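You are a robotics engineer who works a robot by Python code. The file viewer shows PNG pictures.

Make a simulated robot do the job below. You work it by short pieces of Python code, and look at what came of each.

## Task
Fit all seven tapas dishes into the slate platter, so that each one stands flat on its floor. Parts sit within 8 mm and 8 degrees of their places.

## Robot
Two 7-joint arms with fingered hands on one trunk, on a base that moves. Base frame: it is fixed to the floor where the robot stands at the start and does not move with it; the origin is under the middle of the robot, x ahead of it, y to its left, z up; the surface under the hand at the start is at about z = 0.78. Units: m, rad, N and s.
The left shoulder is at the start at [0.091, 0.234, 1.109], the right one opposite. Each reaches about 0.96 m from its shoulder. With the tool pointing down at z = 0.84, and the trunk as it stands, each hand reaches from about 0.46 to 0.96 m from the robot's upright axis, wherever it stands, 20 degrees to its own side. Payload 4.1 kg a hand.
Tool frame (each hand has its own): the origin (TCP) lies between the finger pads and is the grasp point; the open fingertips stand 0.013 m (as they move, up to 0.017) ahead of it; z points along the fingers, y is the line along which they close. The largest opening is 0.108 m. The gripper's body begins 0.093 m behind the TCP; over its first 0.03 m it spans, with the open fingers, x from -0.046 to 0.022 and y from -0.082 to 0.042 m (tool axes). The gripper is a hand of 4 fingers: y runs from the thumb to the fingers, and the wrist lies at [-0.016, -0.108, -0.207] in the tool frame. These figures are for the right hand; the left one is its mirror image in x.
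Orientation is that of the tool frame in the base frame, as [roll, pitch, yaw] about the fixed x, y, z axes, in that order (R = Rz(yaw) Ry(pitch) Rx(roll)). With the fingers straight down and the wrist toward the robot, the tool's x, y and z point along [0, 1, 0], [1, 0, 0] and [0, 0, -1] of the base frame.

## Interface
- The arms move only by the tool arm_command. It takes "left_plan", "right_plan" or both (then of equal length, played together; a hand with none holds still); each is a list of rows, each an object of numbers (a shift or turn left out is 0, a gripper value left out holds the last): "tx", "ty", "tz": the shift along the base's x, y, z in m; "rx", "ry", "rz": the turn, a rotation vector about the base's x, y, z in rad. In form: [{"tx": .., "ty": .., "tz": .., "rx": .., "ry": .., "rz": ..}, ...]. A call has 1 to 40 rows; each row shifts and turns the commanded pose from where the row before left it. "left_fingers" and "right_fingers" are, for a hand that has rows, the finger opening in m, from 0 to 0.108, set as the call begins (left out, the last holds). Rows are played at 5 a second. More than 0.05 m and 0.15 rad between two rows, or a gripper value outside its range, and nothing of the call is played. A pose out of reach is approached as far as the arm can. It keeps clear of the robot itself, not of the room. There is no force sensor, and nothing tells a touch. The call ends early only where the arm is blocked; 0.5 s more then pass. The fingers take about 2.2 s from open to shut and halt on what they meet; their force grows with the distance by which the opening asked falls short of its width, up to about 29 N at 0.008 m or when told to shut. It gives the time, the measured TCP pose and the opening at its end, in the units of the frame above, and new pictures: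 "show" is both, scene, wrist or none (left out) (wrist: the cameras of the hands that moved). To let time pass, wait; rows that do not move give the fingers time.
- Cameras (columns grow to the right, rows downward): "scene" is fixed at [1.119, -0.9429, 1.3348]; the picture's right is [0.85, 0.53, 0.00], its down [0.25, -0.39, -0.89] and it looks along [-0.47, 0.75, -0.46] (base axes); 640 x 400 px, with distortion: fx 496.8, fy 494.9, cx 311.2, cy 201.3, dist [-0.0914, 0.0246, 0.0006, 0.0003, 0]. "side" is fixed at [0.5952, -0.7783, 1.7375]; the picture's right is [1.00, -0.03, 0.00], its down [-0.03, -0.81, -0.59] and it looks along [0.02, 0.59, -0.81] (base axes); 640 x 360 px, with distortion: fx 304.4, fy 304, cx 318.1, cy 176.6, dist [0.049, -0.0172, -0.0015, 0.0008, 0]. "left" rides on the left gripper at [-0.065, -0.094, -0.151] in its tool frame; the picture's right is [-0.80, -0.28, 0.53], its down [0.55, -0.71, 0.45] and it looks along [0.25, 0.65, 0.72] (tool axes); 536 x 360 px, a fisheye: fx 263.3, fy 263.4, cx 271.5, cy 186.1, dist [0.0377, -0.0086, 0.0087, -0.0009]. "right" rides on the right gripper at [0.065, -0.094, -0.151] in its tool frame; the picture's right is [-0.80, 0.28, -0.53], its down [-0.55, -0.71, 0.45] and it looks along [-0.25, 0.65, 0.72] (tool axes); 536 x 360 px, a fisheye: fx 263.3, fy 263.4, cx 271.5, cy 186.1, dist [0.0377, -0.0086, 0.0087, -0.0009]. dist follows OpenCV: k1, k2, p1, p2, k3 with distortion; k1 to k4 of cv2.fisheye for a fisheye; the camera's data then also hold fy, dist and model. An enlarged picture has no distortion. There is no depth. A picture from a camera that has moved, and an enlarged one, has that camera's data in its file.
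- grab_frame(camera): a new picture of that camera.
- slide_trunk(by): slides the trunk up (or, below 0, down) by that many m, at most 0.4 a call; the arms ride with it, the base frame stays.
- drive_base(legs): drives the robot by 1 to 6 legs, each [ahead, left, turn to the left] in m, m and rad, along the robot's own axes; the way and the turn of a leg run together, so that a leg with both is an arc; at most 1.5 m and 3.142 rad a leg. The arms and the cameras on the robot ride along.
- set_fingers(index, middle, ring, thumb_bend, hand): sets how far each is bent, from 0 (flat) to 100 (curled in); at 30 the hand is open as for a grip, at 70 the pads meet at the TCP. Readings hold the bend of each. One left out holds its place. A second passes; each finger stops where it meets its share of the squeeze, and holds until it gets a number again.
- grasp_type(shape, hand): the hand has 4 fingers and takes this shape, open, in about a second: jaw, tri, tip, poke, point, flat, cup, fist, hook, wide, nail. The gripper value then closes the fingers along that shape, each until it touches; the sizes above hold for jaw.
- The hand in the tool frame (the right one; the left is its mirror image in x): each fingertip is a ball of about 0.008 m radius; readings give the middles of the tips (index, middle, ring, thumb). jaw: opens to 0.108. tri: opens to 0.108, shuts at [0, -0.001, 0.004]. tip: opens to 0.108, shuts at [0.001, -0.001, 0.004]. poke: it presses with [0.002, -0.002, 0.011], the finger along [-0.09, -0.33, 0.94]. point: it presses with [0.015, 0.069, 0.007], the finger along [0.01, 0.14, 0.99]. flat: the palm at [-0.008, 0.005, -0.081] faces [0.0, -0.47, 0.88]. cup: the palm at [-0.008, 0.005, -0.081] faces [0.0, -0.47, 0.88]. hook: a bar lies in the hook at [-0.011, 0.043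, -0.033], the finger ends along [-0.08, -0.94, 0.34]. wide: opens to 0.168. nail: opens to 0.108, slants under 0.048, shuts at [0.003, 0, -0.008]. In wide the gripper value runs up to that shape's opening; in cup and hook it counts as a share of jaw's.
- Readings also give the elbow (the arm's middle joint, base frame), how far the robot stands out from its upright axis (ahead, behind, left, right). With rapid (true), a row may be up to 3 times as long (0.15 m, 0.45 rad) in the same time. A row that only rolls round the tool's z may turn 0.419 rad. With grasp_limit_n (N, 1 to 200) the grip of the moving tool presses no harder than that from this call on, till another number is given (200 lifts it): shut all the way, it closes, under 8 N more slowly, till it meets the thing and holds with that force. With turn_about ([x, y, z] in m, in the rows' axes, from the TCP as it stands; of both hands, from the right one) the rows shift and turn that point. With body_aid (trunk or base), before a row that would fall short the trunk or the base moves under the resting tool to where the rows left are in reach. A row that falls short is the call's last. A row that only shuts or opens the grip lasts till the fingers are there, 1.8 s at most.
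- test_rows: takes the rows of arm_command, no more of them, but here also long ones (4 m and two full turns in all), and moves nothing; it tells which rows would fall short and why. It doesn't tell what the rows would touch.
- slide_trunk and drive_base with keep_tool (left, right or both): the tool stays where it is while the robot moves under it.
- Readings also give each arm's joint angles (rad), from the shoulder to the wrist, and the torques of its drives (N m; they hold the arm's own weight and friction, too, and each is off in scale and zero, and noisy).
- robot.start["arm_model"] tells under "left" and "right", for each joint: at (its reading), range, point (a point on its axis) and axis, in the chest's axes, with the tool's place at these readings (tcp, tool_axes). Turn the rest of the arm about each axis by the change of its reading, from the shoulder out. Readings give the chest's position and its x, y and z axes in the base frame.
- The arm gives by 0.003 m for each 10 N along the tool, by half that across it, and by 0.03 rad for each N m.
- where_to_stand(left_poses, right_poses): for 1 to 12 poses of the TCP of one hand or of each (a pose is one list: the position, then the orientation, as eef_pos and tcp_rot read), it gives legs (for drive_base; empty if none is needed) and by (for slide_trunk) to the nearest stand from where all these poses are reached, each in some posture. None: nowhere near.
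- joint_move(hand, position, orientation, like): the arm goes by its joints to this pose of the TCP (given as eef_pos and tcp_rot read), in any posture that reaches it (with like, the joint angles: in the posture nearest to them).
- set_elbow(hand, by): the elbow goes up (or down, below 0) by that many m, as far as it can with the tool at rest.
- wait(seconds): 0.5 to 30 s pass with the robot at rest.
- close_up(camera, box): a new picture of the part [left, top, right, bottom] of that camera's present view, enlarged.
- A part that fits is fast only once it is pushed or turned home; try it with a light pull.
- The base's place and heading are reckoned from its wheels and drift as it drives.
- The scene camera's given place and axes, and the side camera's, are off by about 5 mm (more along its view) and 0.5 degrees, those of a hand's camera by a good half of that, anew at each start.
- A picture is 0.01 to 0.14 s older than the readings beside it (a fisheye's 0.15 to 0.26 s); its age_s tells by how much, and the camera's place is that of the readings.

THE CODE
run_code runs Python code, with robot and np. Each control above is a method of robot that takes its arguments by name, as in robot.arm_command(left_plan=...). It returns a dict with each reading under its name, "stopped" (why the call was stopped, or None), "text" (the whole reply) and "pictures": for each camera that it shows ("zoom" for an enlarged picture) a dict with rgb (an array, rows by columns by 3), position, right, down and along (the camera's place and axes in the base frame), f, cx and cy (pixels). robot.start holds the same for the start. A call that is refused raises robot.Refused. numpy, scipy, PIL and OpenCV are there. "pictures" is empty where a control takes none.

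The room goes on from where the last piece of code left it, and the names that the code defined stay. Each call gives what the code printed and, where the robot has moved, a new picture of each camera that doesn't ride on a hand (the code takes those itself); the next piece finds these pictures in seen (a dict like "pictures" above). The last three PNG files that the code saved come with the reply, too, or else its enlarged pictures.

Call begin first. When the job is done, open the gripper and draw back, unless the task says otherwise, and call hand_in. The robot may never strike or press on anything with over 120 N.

Request:
begin()

```text
The code runs in /workdir/runs/start0.
clock: 0.0
left_eef_pos: [0.6627, 0.0414, 1.0027]
left_tcp_rot: [-3.139, 0.0, 1.57]
left_opening: 0.1078
left_shape: jaw
left_bend: [30.0, 30.0, 30.0, 30.0]
left_fingertips: [[-0.0092, 0.0607, 0.0039], [0.0101, 0.0614, 0.0037], [0.0274, 0.0615, 0.0003], [0.0067, -0.0614, 0.0022]]
left_joint angles: [1.319, 0.642, -0.906, 1.951, 0.894, -1.798, 1.34]
left_joint torques: [21.78, 7.87, 9.22, 0.75, -1.45, 0.44, 0.1]
left_elbow: [0.4558, 0.3562, 1.0708]
right_eef_pos: [0.464, -0.318, 1.0418]
right_tcp_rot: [-3.141, -0.003, 1.571]
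right_opening: 0.1077
right_shape: jaw
right_bend: [30.0, 30.0, 30.0, 30.0]
right_fingertips: [[0.009, 0.0602, 0.0036], [-0.0099, 0.0617, 0.0036], [-0.0282, 0.0629, 0.0004], [-0.0064, -0.0613, 0.0026]]
right_joint angles: [0.744, 1.494, -0.105, 2.204, -1.702, 1.625, -2.299]
right_joint torques: [10.96, 13.17, 8.1, -4.88, 0.16, -0.75, -0.06]
right_elbow: [0.2065, -0.6019, 1.1223]
trunk travel left (down, up): [-0.6, 0.34]
robot x, y, heading: [0.0005, -0.0002, 0.002]
stands out: [0.743, 0.289, 0.426, 0.68]
chest position: [0.0044, -0.0023, 1.0932]
chest axes: [[1.0, 0.0, -0.0038], [0.0, 1.0, 0.0013], [0.0038, -0.0013, 1.0]]
at 0 s; pictures: scene, side
```

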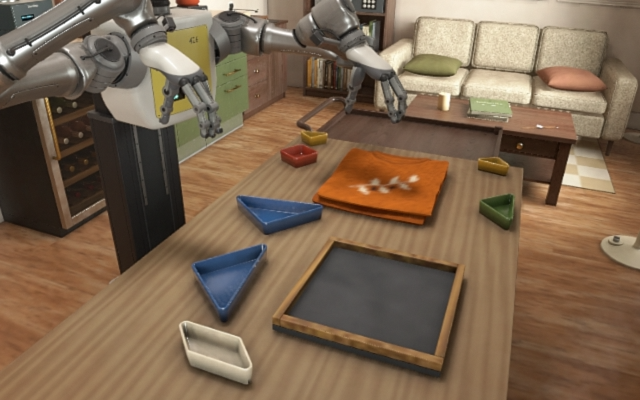

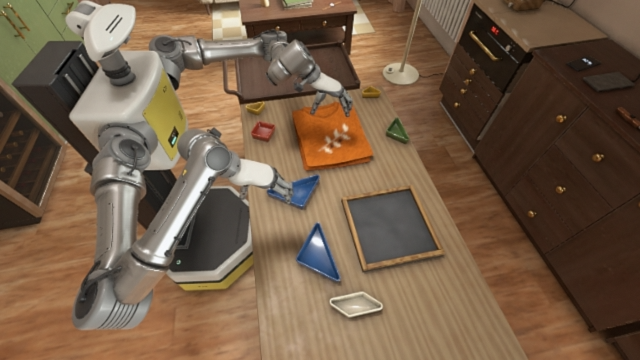

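```python
import time, cv2
from PIL import Image
print(robot.start.keys())
for k,v in robot.start['pictures'].items():
    print(k, {a:(b if a!='rgb' else b.shape) for a,b in v.items()})
print(robot.start['arm_model'])
print([m for m in dir(robot) if not m.startswith('_')])
z1=robot.close_up(camera='side', box=[220,60,460,330])
print({a:(b if a!='rgb' else b.shape) for a,b in z1['pictures']['zoom'].items()})
z2=robot.close_up(camera='scene', box=[160,200,490,400])
z3=robot.close_up(camera='scene', box=[220,110,540,250])
```

```text
dict_keys(['stopped', 'text', 'clock', 'left_eef_pos', 'left_tcp_rot', 'left_opening', 'left_shape', 'left_bend', 'left_fingertips', 'left_joint angles', 'left_joint torques', 'left_elbow', 'right_eef_pos', 'right_tcp_rot', 'right_opening', 'right_shape', 'right_bend', 'right_fingertips', 'right_joint angles', 'right_joint torques', 'right_elbow', 'trunk travel left (down, up)', 'robot x, y, heading', 'stands out', 'chest position', 'chest axes', 'pictures', 'arm_model'])
scene {'position': array([ 1.119 , -0.9429,  1.3348]), 'right': array([0.8467, 0.5321, 0.    ]), 'down': array([ 0.246 , -0.3914, -0.8867]), 'along': array([-0.4718,  0.7508, -0.4623]), 'f': 496.8, 'cx': 311.2, 'cy': 201.3, 'fy': 494.9, 'dist': array([-0.0914,  0.0246,  0.0006,  0.0003,  0.    ]), 'model': 'radial', 'age_s': 0.016, 'rgb': (400, 640, 3)}
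right {'position': array([ 0.3712, -0.2531,  1.1935]), 'right': array([ 0.2848, -0.7982,  0.5308]), 'down': array([-0.7062, -0.5492, -0.4469]), 'along': array([ 0.6482, -0.2476, -0.7201]), 'f': 263.3, 'cx': 271.5, 'cy': 186.1, 'fy': 263.4, 'dist': array([ 0.0377, -0.0086,  0.0087, -0.0009]), 'model': 'fisheye', 'age_s': 0.24, 'rgb': (360, 536, 3)}
left {'position': array([ 0.5688, -0.0233,  1.1543]), 'right': array([-0.2839, -0.7966, -0.5337]), 'down': array([-0.7048,  0.5507, -0.4471]), 'along': array([ 0.6501,  0.2493, -0.7178]), 'f': 263.3, 'cx': 271.5, 'cy': 186.1, 'fy': 263.4, 'dist': array([ 0.0377, -0.0086,  0.0087, -0.0009]), 'model': 'fisheye', 'age_s': 0.191, 'rgb': (360, 536, 3)}
side {'position': array([ 0.5952, -0.7783,  1.7375]), 'right': array([ 0.9994, -0.0334,  0.    ]), 'down': array([-0.027 , -0.8069, -0.5901]), 'along': array([ 0.0197,  0.5898, -0.8073]), 'f': 304.4, 'cx': 318.1, 'cy': 176.6, 'fy': 304.0, 'dist': array([ 0.049 , -0.0172, -0.0015,  0.0008,  0.    ]), 'model': 'radial', 'age_s': 0.031, 'rgb': (360, 640, 3)}
{'left': {'at': [1.31877, 0.64193, -0.90652, 1.95145, 0.89308, -1.79804, 1.34076], 'range': [[-1.15192, 2.96706], [-0.40143, 2.56563], [-2.56563, 2.56563], [0.03491, 2.51327], [-2.86234, 2.86234], [-2.00713, 2.00713], [-3.00197, 3.00197]], 'point': [[0.0658, 0.1671, 0.0003], [0.0868, 0.2359, 0.0159], [0.1916, 0.2806, 0.0019], [0.4492, 0.3578, -0.0217], [0.4849, 0.2589, 0.0114], [0.5443, 0.061, 0.1208], [0.5777, 0.0609, 0.0771]], 'axis': [[0.0011, -0.9557, -0.2943], [0.2457, -0.285, 0.9265], [-0.9128, -0.3896, 0.1223], [0.0075, -0.3155, -0.9489], [-0.0398, 0.9481, -0.3155], [-0.7737, -0.2291, -0.5908], [-0.6071, 0.0013, 0.7946]], 'slides': [False, False, False, False, False, False, False], 'tcp': [0.6539, 0.0444, -0.0854], 'tool_axes':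 [[0.0, 1.0, -0.0017], [1.0, 0.0, 0.0067], [0.0067, -0.0017, -1.0]]}, 'right': {'at': [0.74281, 1.49487, -0.10385, 2.20365, -1.70117, 1.6256, -2.29895], 'range': [[-1.15192, 2.96706], [-0.40143, 2.56563], [-2.56563, 2.56563], [0.03491, 2.51327], [-2.86234, 2.86234], [-2.00713, 2.00713], [-3.00197, 3.00197]], 'point': [[0.0658, -0.1642, 0.0008], [0.0805, -0.2361, 0.0064], [0.109, -0.3473, 0.0086], [0.2006, -0.6001, 0.0315], [0.2741, -0.5419, 0.0896], [0.3465, -0.3311, 0.16], [0.3798, -0.3312, 0.1163]], 'axis': [[-0.0011, -0.9549, 0.2968], [-0.734, -0.2008, -0.6488], [0.2483, -0.9685, 0.0188], [-0.5526, -0.1257, 0.8239], [0.4948, 0.7461, 0.4456], [-0.5932, 0.6647, -0.4543], [0.607, -0.0014, -0.7947]], 'slides': [False, False, False, False, False, False, False], 'tcp': [0.456, -0.3153, -0.0463], 'tool_axes': [[-0.0001, 1.0, -0.0018], [1.0, 0.0001, 0.0065], [0.0065, -0.0018, -1.0]]}}
['Refused', 'start']
{'position': array([ 0.5952, -0.7783,  1.7375]), 'right': array([ 0.9994, -0.0334,  0.    ]), 'down': array([-0.027 , -0.8069, -0.5901]), 'along': array([ 0.0197,  0.5898, -0.8073]), 'f': 407.2, 'cx': 291.3, 'cy': 154.7, 'age_s': 0.031, 'rgb': (358, 640, 3)}
at 0 s; pictures: 002_zoom.png, 003_zoom.png, 004_zoom.png
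```

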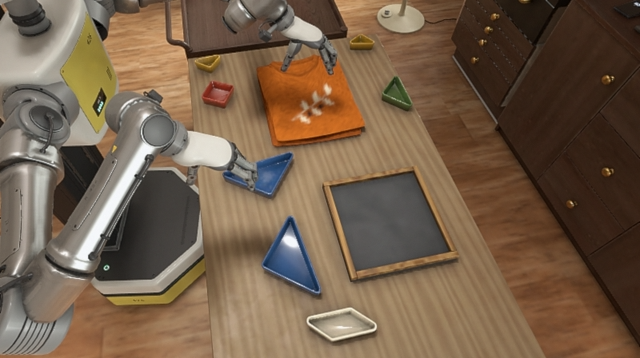

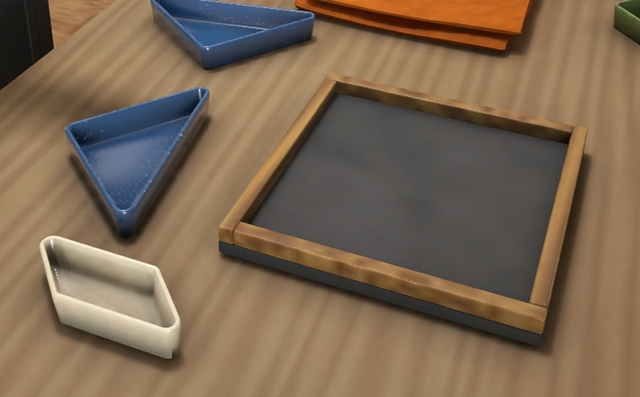

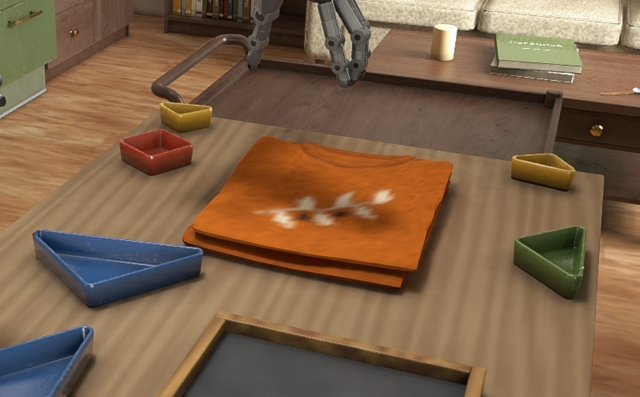

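```python
import pickle, os
from scipy.spatial.transform import Rotation as Rot
from scipy.optimize import least_squares
np.set_printoptions(precision=4, suppress=True, linewidth=160)
def proj(c, P):
    P=np.atleast_2d(np.asarray(P,float))-c['position']
    X=P@c['right']; Y=P@c['down']; Z=P@c['along']
    fy=c.get('fy',c['f']); m=c.get('model',None)
    if m=='fisheye':
        r=np.hypot(X,Y); th=np.arctan2(r,Z); k=c['dist']
        td=th*(1+k[0]*th**2+k[1]*th**4+k[2]*th**6+k[3]*th**8)
        s=td/np.maximum(r,1e-12); x=X*s; y=Y*s
    else:
        x=X/Z; y=Y/Z
        if m=='radial':
            k1,k2,p1,p2,k3=c['dist']; r2=x*x+y*y; g=1+k1*r2+k2*r2**2+k3*r2**3
            x,y=x*g+2*p1*x*y+p2*(r2+2*x*x), y*g+p1*(r2+2*y*y)+2*p2*x*y
    return np.stack([c['f']*x+c['cx'], fy*y+c['cy']],1)
def ray(c, uv):
    uv=np.atleast_2d(np.asarray(uv,float)); fy=c.get('fy',c['f']); m=c.get('model',None)
    K=np.array([[c['f'],0,c['cx']],[0,fy,c['cy']],[0,0,1]])
    if m=='fisheye':
        x=(uv[:,0]-c['cx'])/c['f']; y=(uv[:,1]-c['cy'])/fy; td=np.hypot(x,y); th=td.copy(); k=c['dist']
        for _ in range(20):
            th=td/(1+k[0]*th**2+k[1]*th**4+k[2]*th**6+k[3]*th**8)
        s=np.sin(th)/np.maximum(td,1e-12); d=np.stack([x*s,y*s,np.cos(th)],1)
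    else:
        if m=='radial': n=cv2.undistortPoints(uv.reshape(-1,1,2),K,np.asarray(c['dist'])).reshape(-1,2)
        else: n=np.stack([(uv[:,0]-c['cx'])/c['f'],(uv[:,1]-c['cy'])/fy],1)
        d=np.c_[n,np.ones(len(n))]
    D=d@np.array([c['right'],c['down'],c['along']])
    return D/np.linalg.norm(D,axis=1,keepdims=True)
def onz(c,uv,z):
    D=ray(c,uv); t=(z-c['position'][2])/D[:,2]
    return c['position']+D*t[:,None]
def tri(obs):
    A=np.zeros((3,3)); b=np.zeros(3)
    for c,uv in obs:
        d=ray(c,uv)[0]; M=np.eye(3)-np.outer(d,d); A+=M; b+=M@c['position']
    p=np.linalg.solve(A,b)
    return p,[np.linalg.norm(np.cross(p-c['position'],ray(c,uv)[0])) for c,uv in obs]
def save(name,img): Image.fromarray(np.ascontiguousarray(img)).save(name)
def zoom(cam,box): return robot.close_up(camera=cam,box=[int(b) for b in box])['pictures']['zoom']
S0=robot.start['pictures']
def ortho(c,x0,x1,y0,y1,z,res=0.001):
    # picture: right = +x, up = +y
    xs=np.arange(x0,x1,res); ys=np.arange(y1,y0,-res)
    X,Y=np.meshgrid(xs,ys); uv=proj(c,np.c_[X.ravel(),Y.ravel(),np.full(X.size,z)]).astype(np.float32)
    return cv2.remap(c['rgb'],uv[:,0].reshape(X.shape),uv[:,1].reshape(X.shape),cv2.INTER_CUBIC)
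save('w.png',np.hstack([S0['left']['rgb'],S0['right']['rgb']]))
a=ortho(S0['scene'],0.3,1.1,-0.6,0.6,0.80,0.0012); b=ortho(S0['side'],0.3,1.1,-0.6,0.6,0.80,0.0012)
save('o.png',np.hstack([a,b]))
```

```text
at 0 s; pictures: w.png, o.png
```

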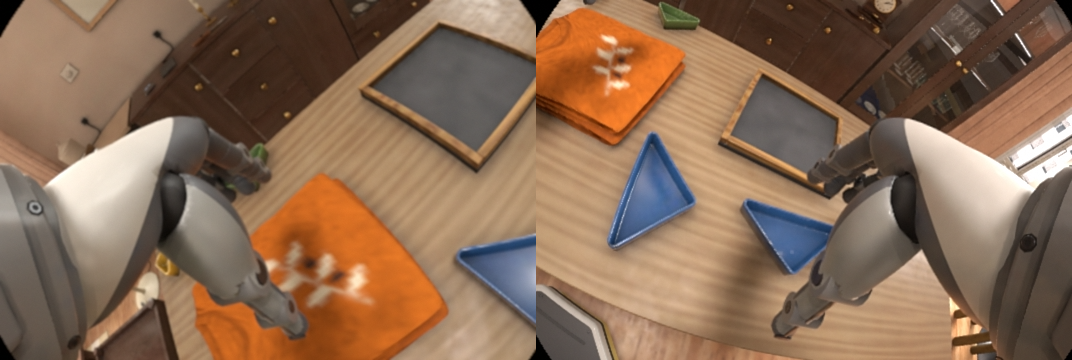

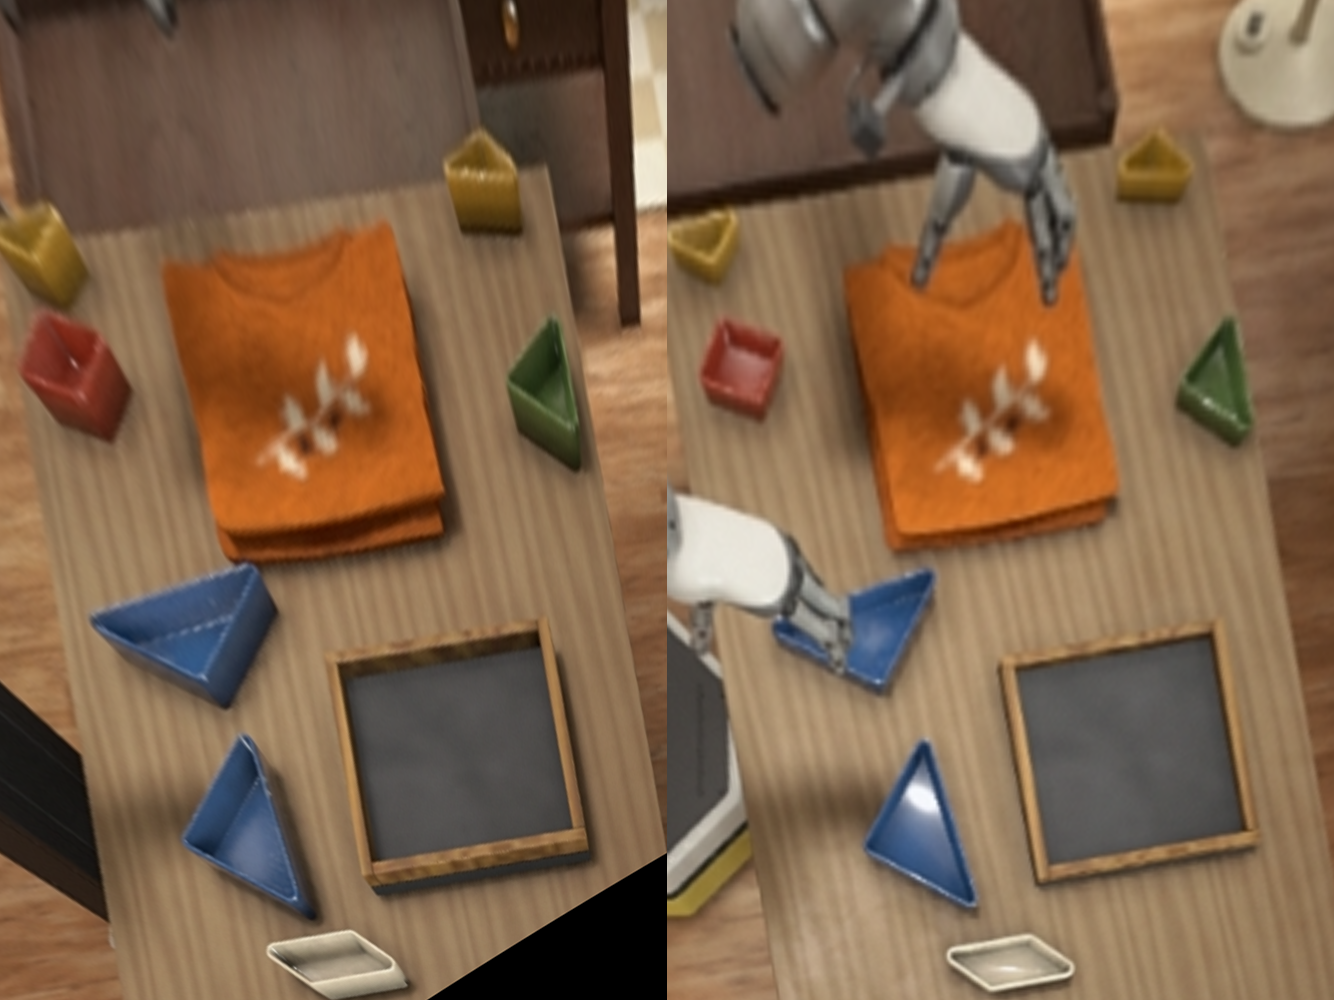

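```python
def zoom_at(cam,P,size,cur=None):
    # box around world point, 'size' m wide
    c=cur if cur is not None else S0[cam]
    uv=proj(c,P)[0]; d=np.dot(np.asarray(P)-c['position'],c['along'])
    H,W=c['rgb'].shape[:2]
    w=max(size*c['f']/d,W/6); h=w*H/W
    l=np.clip(uv[0]-w/2,0,W-w); t=np.clip(uv[1]-h/2,0,H-h)
    return zoom(cam,[l,t,l+w,t+h])
P0=dict(B1=[0.52,-0.14,0.8],B2=[0.60,-0.39,0.8],W=[0.71,-0.555,0.8],R=[0.385,0.16,0.8],Y1=[0.345,0.31,0.8],Y2=[0.885,0.395,0.8],G=[0.96,0.14,0.8],T=[0.85,-0.3,0.8])
Z0={}
for k,p in P0.items():
    for cam in ['scene','side']:
        Z0[k,cam]=zoom_at(cam,p,{'T':0.55,'B1':0.32,'B2':0.32}.get(k,0.2))
        print(k,cam,Z0[k,cam]['rgb'].shape,Z0[k,cam]['f'])
def tile(imgs,cols=2):
    H=max(i.shape[0] for i in imgs); W=max(i.shape[1] for i in imgs)
    rows=-(-len(imgs)//cols); o=np.zeros((rows*H,cols*W,3),np.uint8)
    for n,i in enumerate(imgs):
        r,c=divmod(n,cols); o[r*H:r*H+i.shape[0],c*W:c*W+i.shape[1]]=i
    return o
save('a.png',tile([Z0[k,c]['rgb'] for k in ['T','B1','B2'] for c in ['scene','side']]))
save('b.png',tile([Z0[k,c]['rgb'] for k in ['W','R','G'] for c in ['scene','side']]))
save('c.png',tile([Z0[k,c]['rgb'] for k in ['Y1','Y2'] for c in ['scene','side']]))
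```

```text
B1 scene (397, 640, 3) 2221.0
B1 side (358, 640, 3) 1816.0
B2 scene (397, 640, 3) 1770.9
B2 side (358, 640, 3) 1825.9
W scene (397, 640, 3) 2210.2
W side (358, 640, 3) 1833.4
R scene (397, 640, 3) 2912.8
R side (358, 640, 3) 1821.0
Y1 scene (397, 640, 3) 2950.6
Y1 side (358, 640, 3) 1825.9
Y2 scene (397, 640, 3) 2851.8
Y2 side (358, 640, 3) 1831.0
G scene (397, 640, 3) 2854.0
G side (358, 640, 3) 1818.5
T scene (397, 640, 3) 958.2
T side (358, 640, 3) 1214.6
at 0 s; pictures: a.png, b.png, c.png
```

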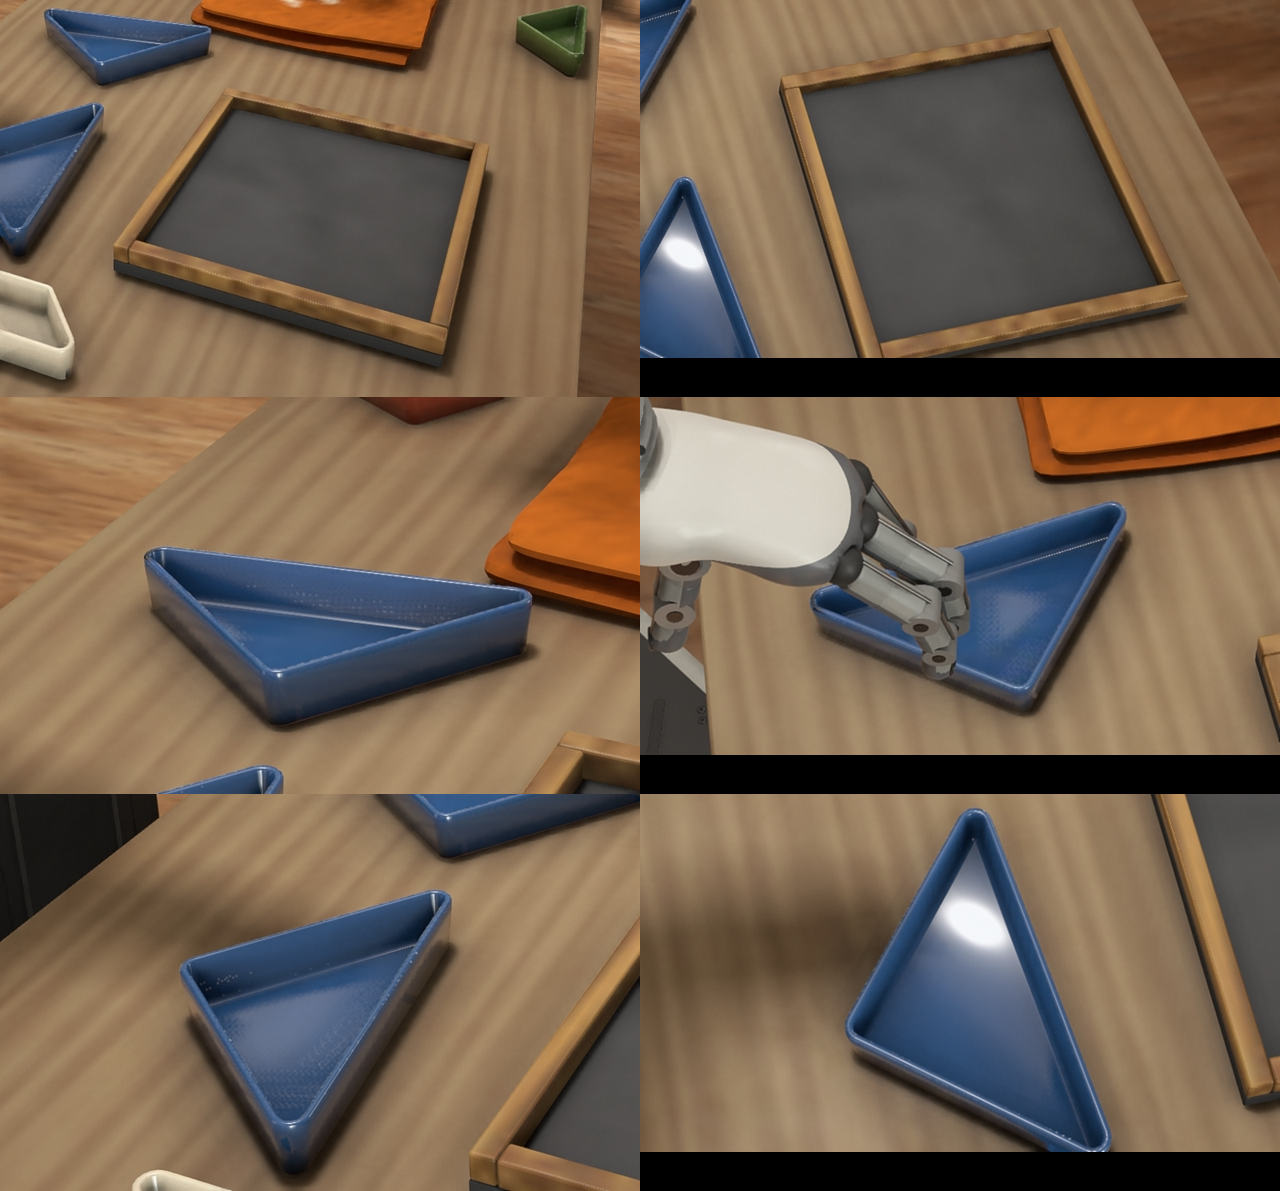

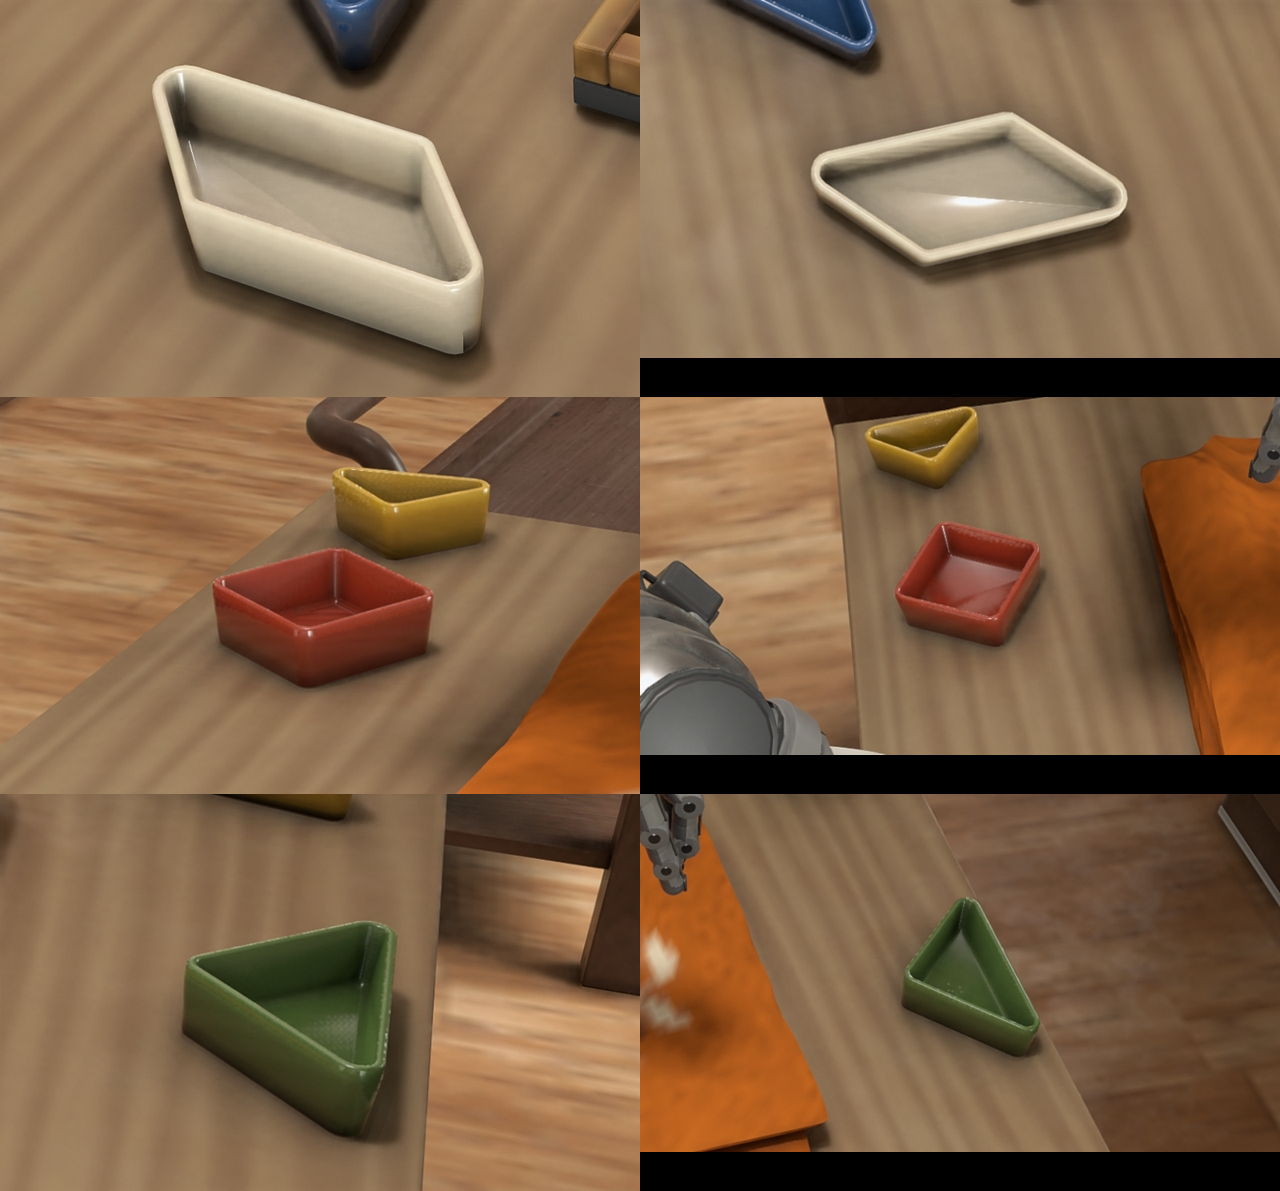

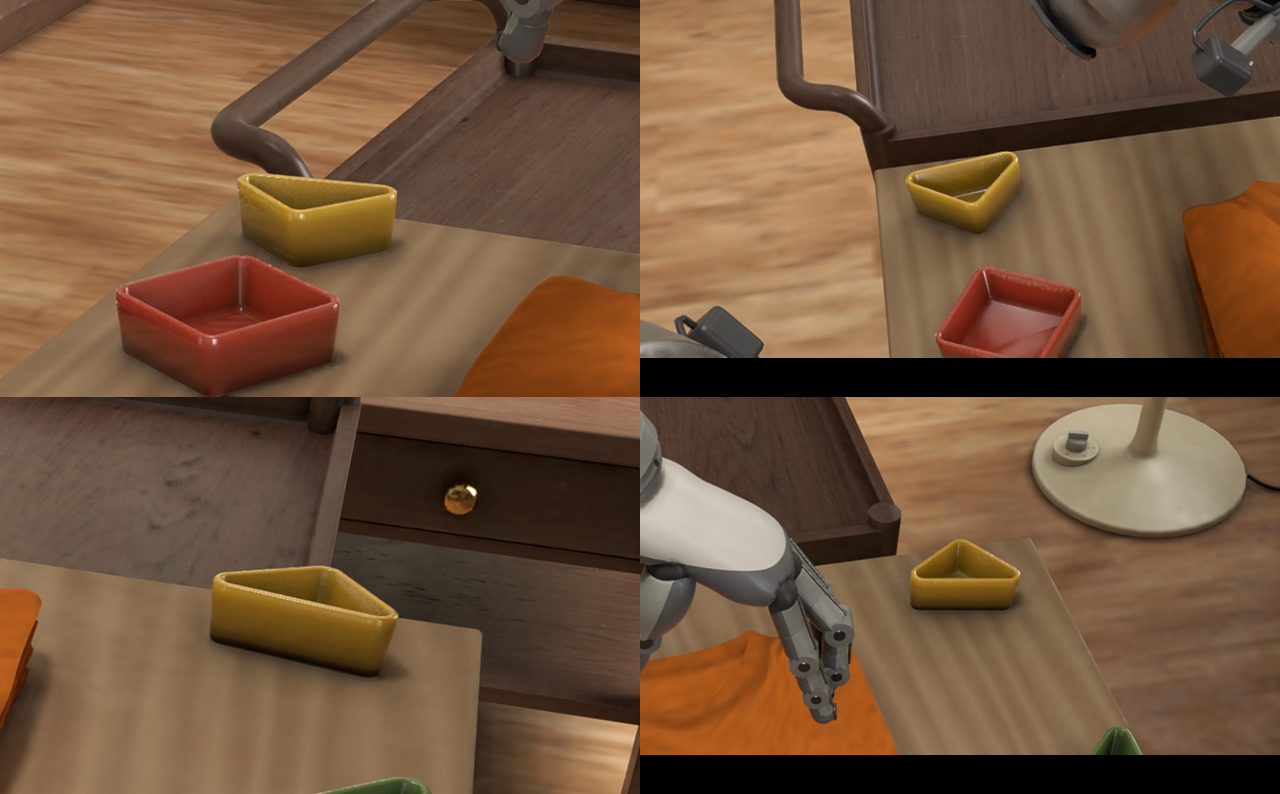

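```python
sc,sd=Z0['T','scene'],Z0['T','side']
for a,b in [((227,90),(140,77)),((489,144),(418,29)),((447,326),(547,296))]:
    print(tri([(sc,a),(sd,b)]))
print('floor corner',tri([(sc,(234,110)),(sd,(162,93))]))
print('W',tri([(Z0['W','scene'],(427,141)),(Z0['W','side'],(370,116))]),tri([(Z0['W','scene'],(191,203)),(Z0['W','side'],(286,257))]))
print('B2',tri([(Z0['B2','scene'],(185,968-794)),(Z0['B2','side'],(851-640,1029-794))]))
print('R',tri([(Z0['R','scene'],(335,552-397)),(Z0['R','side'],(943-640,526-397))]),tri([(Z0['R','scene'],(302,632-397)),(Z0['R','side'],(998-640,618-397))]))
# corner close-ups of the platter
TC=[[0.695,-0.19,0.8],[0.955,-0.145,0.8],[1.0,-0.405,0.8],[0.745,-0.455,0.8]]
ZT={}
for i,p in enumerate(TC):
    for cam in ['scene','side']:
        ZT[i,cam]=zoom_at(cam,p,0.1)
save('a.png',tile([ZT[i,c]['rgb'] for i in [0,1] for c in ['scene','side']]))
save('b.png',tile([ZT[i,c]['rgb'] for i in [2,3] for c in ['scene','side']]))
```

```text
(array([ 0.6981, -0.1953,  0.8068]), [np.float64(0.0017631711970608676), np.float64(0.0017631711970608553)])
(array([ 0.96  , -0.1522,  0.8094]), [np.float64(0.0007453898528674044), np.float64(0.0007453898528672001)])
(array([ 1.0044, -0.4162,  0.8223]), [np.float64(0.0020176959283897218), np.float64(0.002017695928389456)])
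floor corner (array([ 0.7165, -0.2089,  0.797 ]), [np.float64(0.0037960658305855846), np.float64(0.0037960658305856)])
W (array([ 0.7337, -0.5283,  0.8153]), [np.float64(0.0007643041292949392), np.float64(0.0007643041292948162)]) (array([ 0.6871, -0.5904,  0.8147]), [np.float64(0.0004011147242268762), np.float64(0.00040111472422703543)])
B2 (array([ 0.5394, -0.4237,  0.8133]), [np.float64(0.0020810518326678388), np.float64(0.002081051832667723)])
R (array([0.37  , 0.1972, 0.8119]), [np.float64(0.0027116057444115118), np.float64(0.0027116057444114766)]) (array([0.4153, 0.1019, 0.8132]), [np.float64(0.003944247402908579), np.float64(0.003944247402908538)])
at 0 s; pictures: a.png, b.png
```

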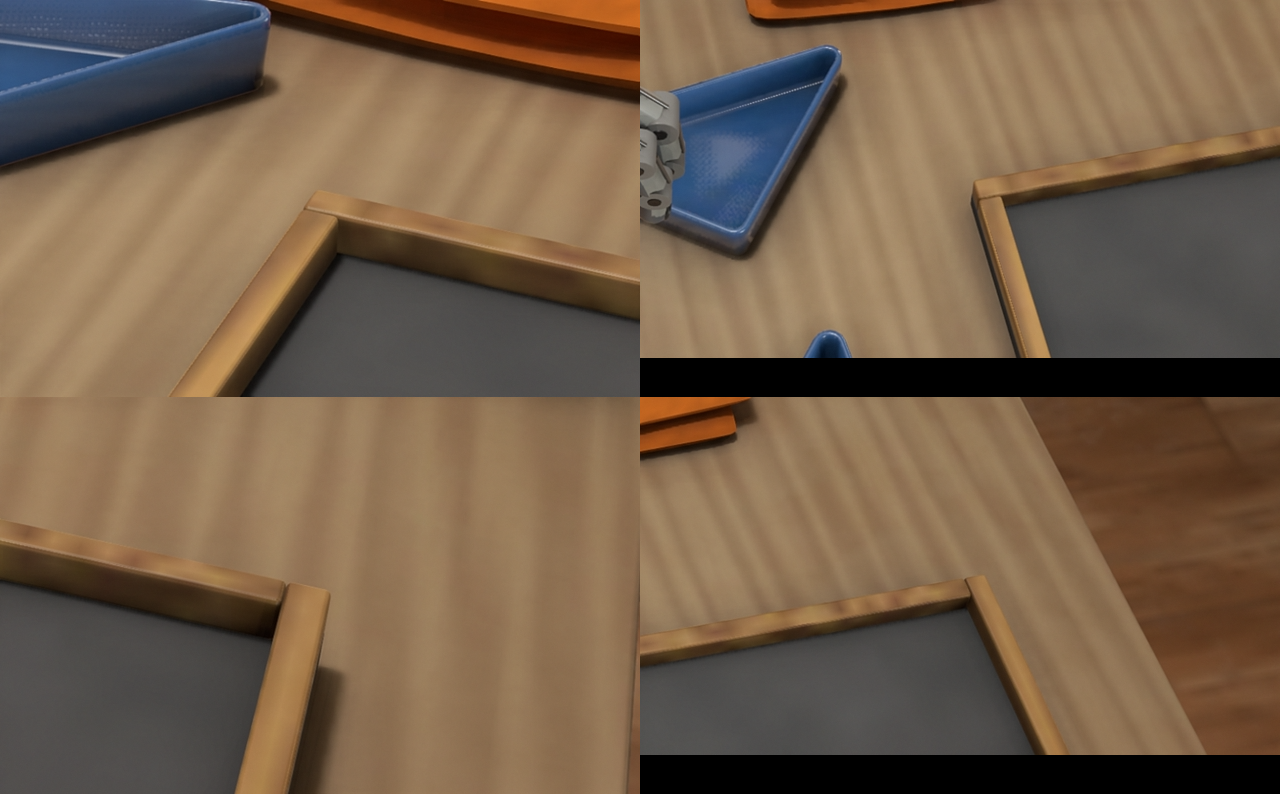

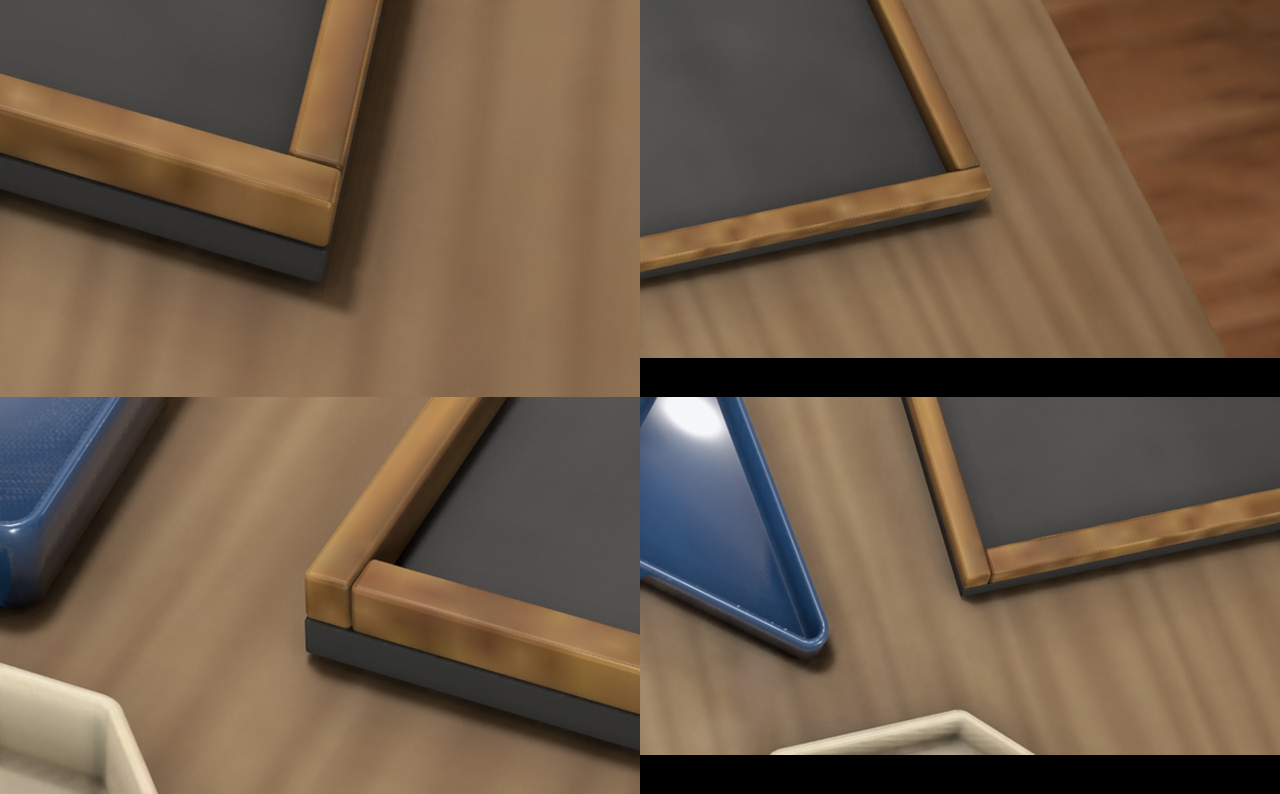

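```python
AM=robot.start['arm_model']
ST={'r':robot.start}
def upd(r):
    if 'right_eef_pos' in r: ST['r']=r
    if r.get('stopped'): print('STOPPED:',r['stopped'])
    return r
def pose(h,r=None):
    r=r or ST['r']; return np.array(r[h+'_eef_pos'],float), Rot.from_euler('xyz',r[h+'_tcp_rot']).as_matrix()
def Rdown(yaw):  # yaw (deg) = heading of the tool's y (thumb -> fingers)
    a=np.radians(yaw); y=np.array([np.cos(a),np.sin(a),0]); z=np.array([0,0,-1.]); return np.stack([np.cross(y,z),y,z],1)
def rodr(a,t):
    K=np.array([[0,-a[2],a[1]],[a[2],0,-a[0]],[-a[1],a[0],0]]); return np.eye(3)+np.sin(t)*K+(1-np.cos(t))*K@K
AX={h:np.array(AM[h]['axis'])/np.linalg.norm(AM[h]['axis'],axis=1,keepdims=True) for h in AM}
def fk(h,q,full=False):
    m=AM[h]; R=np.eye(3); t=np.zeros(3); pts=[];axs=[]
    for i in range(7):
        p=np.array(m['point'][i]); a=AX[h][i]; Ri=rodr(a,q[i]-m['at'][i])
        pts.append(R@p+t); axs.append(R@a)
        t=R@(p-Ri@p)+t; R=R@Ri
    P=R@np.array(m['tcp'])+t; RR=R@np.array(m['tool_axes']).T
    return (P,RR,np.array(pts),np.array(axs)) if full else (P,RR)
def chest(r=None):
    r=r or ST['r']; return np.array(r['chest position']), np.array(r['chest axes']).T
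cp,cR=chest()
for h in ['left','right']:
    P,R=fk(h,robot.start[h+'_joint angles']); print(h,cR@P+cp,pose(h)[0]); print(cR@R-pose(h)[1])
    print(fk(h,np.zeros(7),True)[2])
r=robot.test_rows(right_plan=[dict(tx=-0.2,ty=-0.25,tz=-0.1)])
print(r['text'])
z=zoom('side',[150,170,290,310])
```

```text
left [0.658  0.0423 1.0055] [0.6627 0.0414 1.0027]
[[-0.0004  0.      0.0049]
 [ 0.      0.0004 -0.0005]
 [-0.0005  0.0049 -0.    ]]
[[ 0.0658  0.1671  0.0003]
 [ 0.0658  0.2407  0.0002]
 [ 0.0663  0.2406 -0.1146]
 [ 0.0988  0.2402 -0.3826]
 [ 0.0678  0.2401 -0.4883]
 [ 0.0687  0.305  -0.7129]
 [ 0.0689  0.305  -0.7679]]
right [ 0.4605 -0.3171  1.0447] [ 0.464  -0.318   1.0418]
[[-0.001   0.      0.0042]
 [ 0.      0.001  -0.0034]
 [-0.0034  0.0042 -0.    ]]
[[ 0.0658 -0.1642  0.0008]
 [ 0.0658 -0.2378  0.0009]
 [ 0.0663 -0.238  -0.1139]
 [ 0.0988 -0.2384 -0.3818]
 [ 0.0676 -0.2384 -0.4876]
 [ 0.0685 -0.3039 -0.712 ]
 [ 0.0688 -0.304  -0.7669]]
right hand would fall short: row 1 (row 1: joint 7 at its end (1 is at the shoulder); short by 0.091 m and 0.0 rad; another posture of the arm reaches the last pose; with body_aid the robot looks for a place from which the rows are in reach)
right fingertips at the last pose, as now bent (base frame): [[0.324, -0.558, 0.939], [0.325, -0.577, 0.939], [0.325, -0.595, 0.943], [0.202, -0.574, 0.941]]
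at 0 s; pictures: scene, side, 030_zoom.png
```

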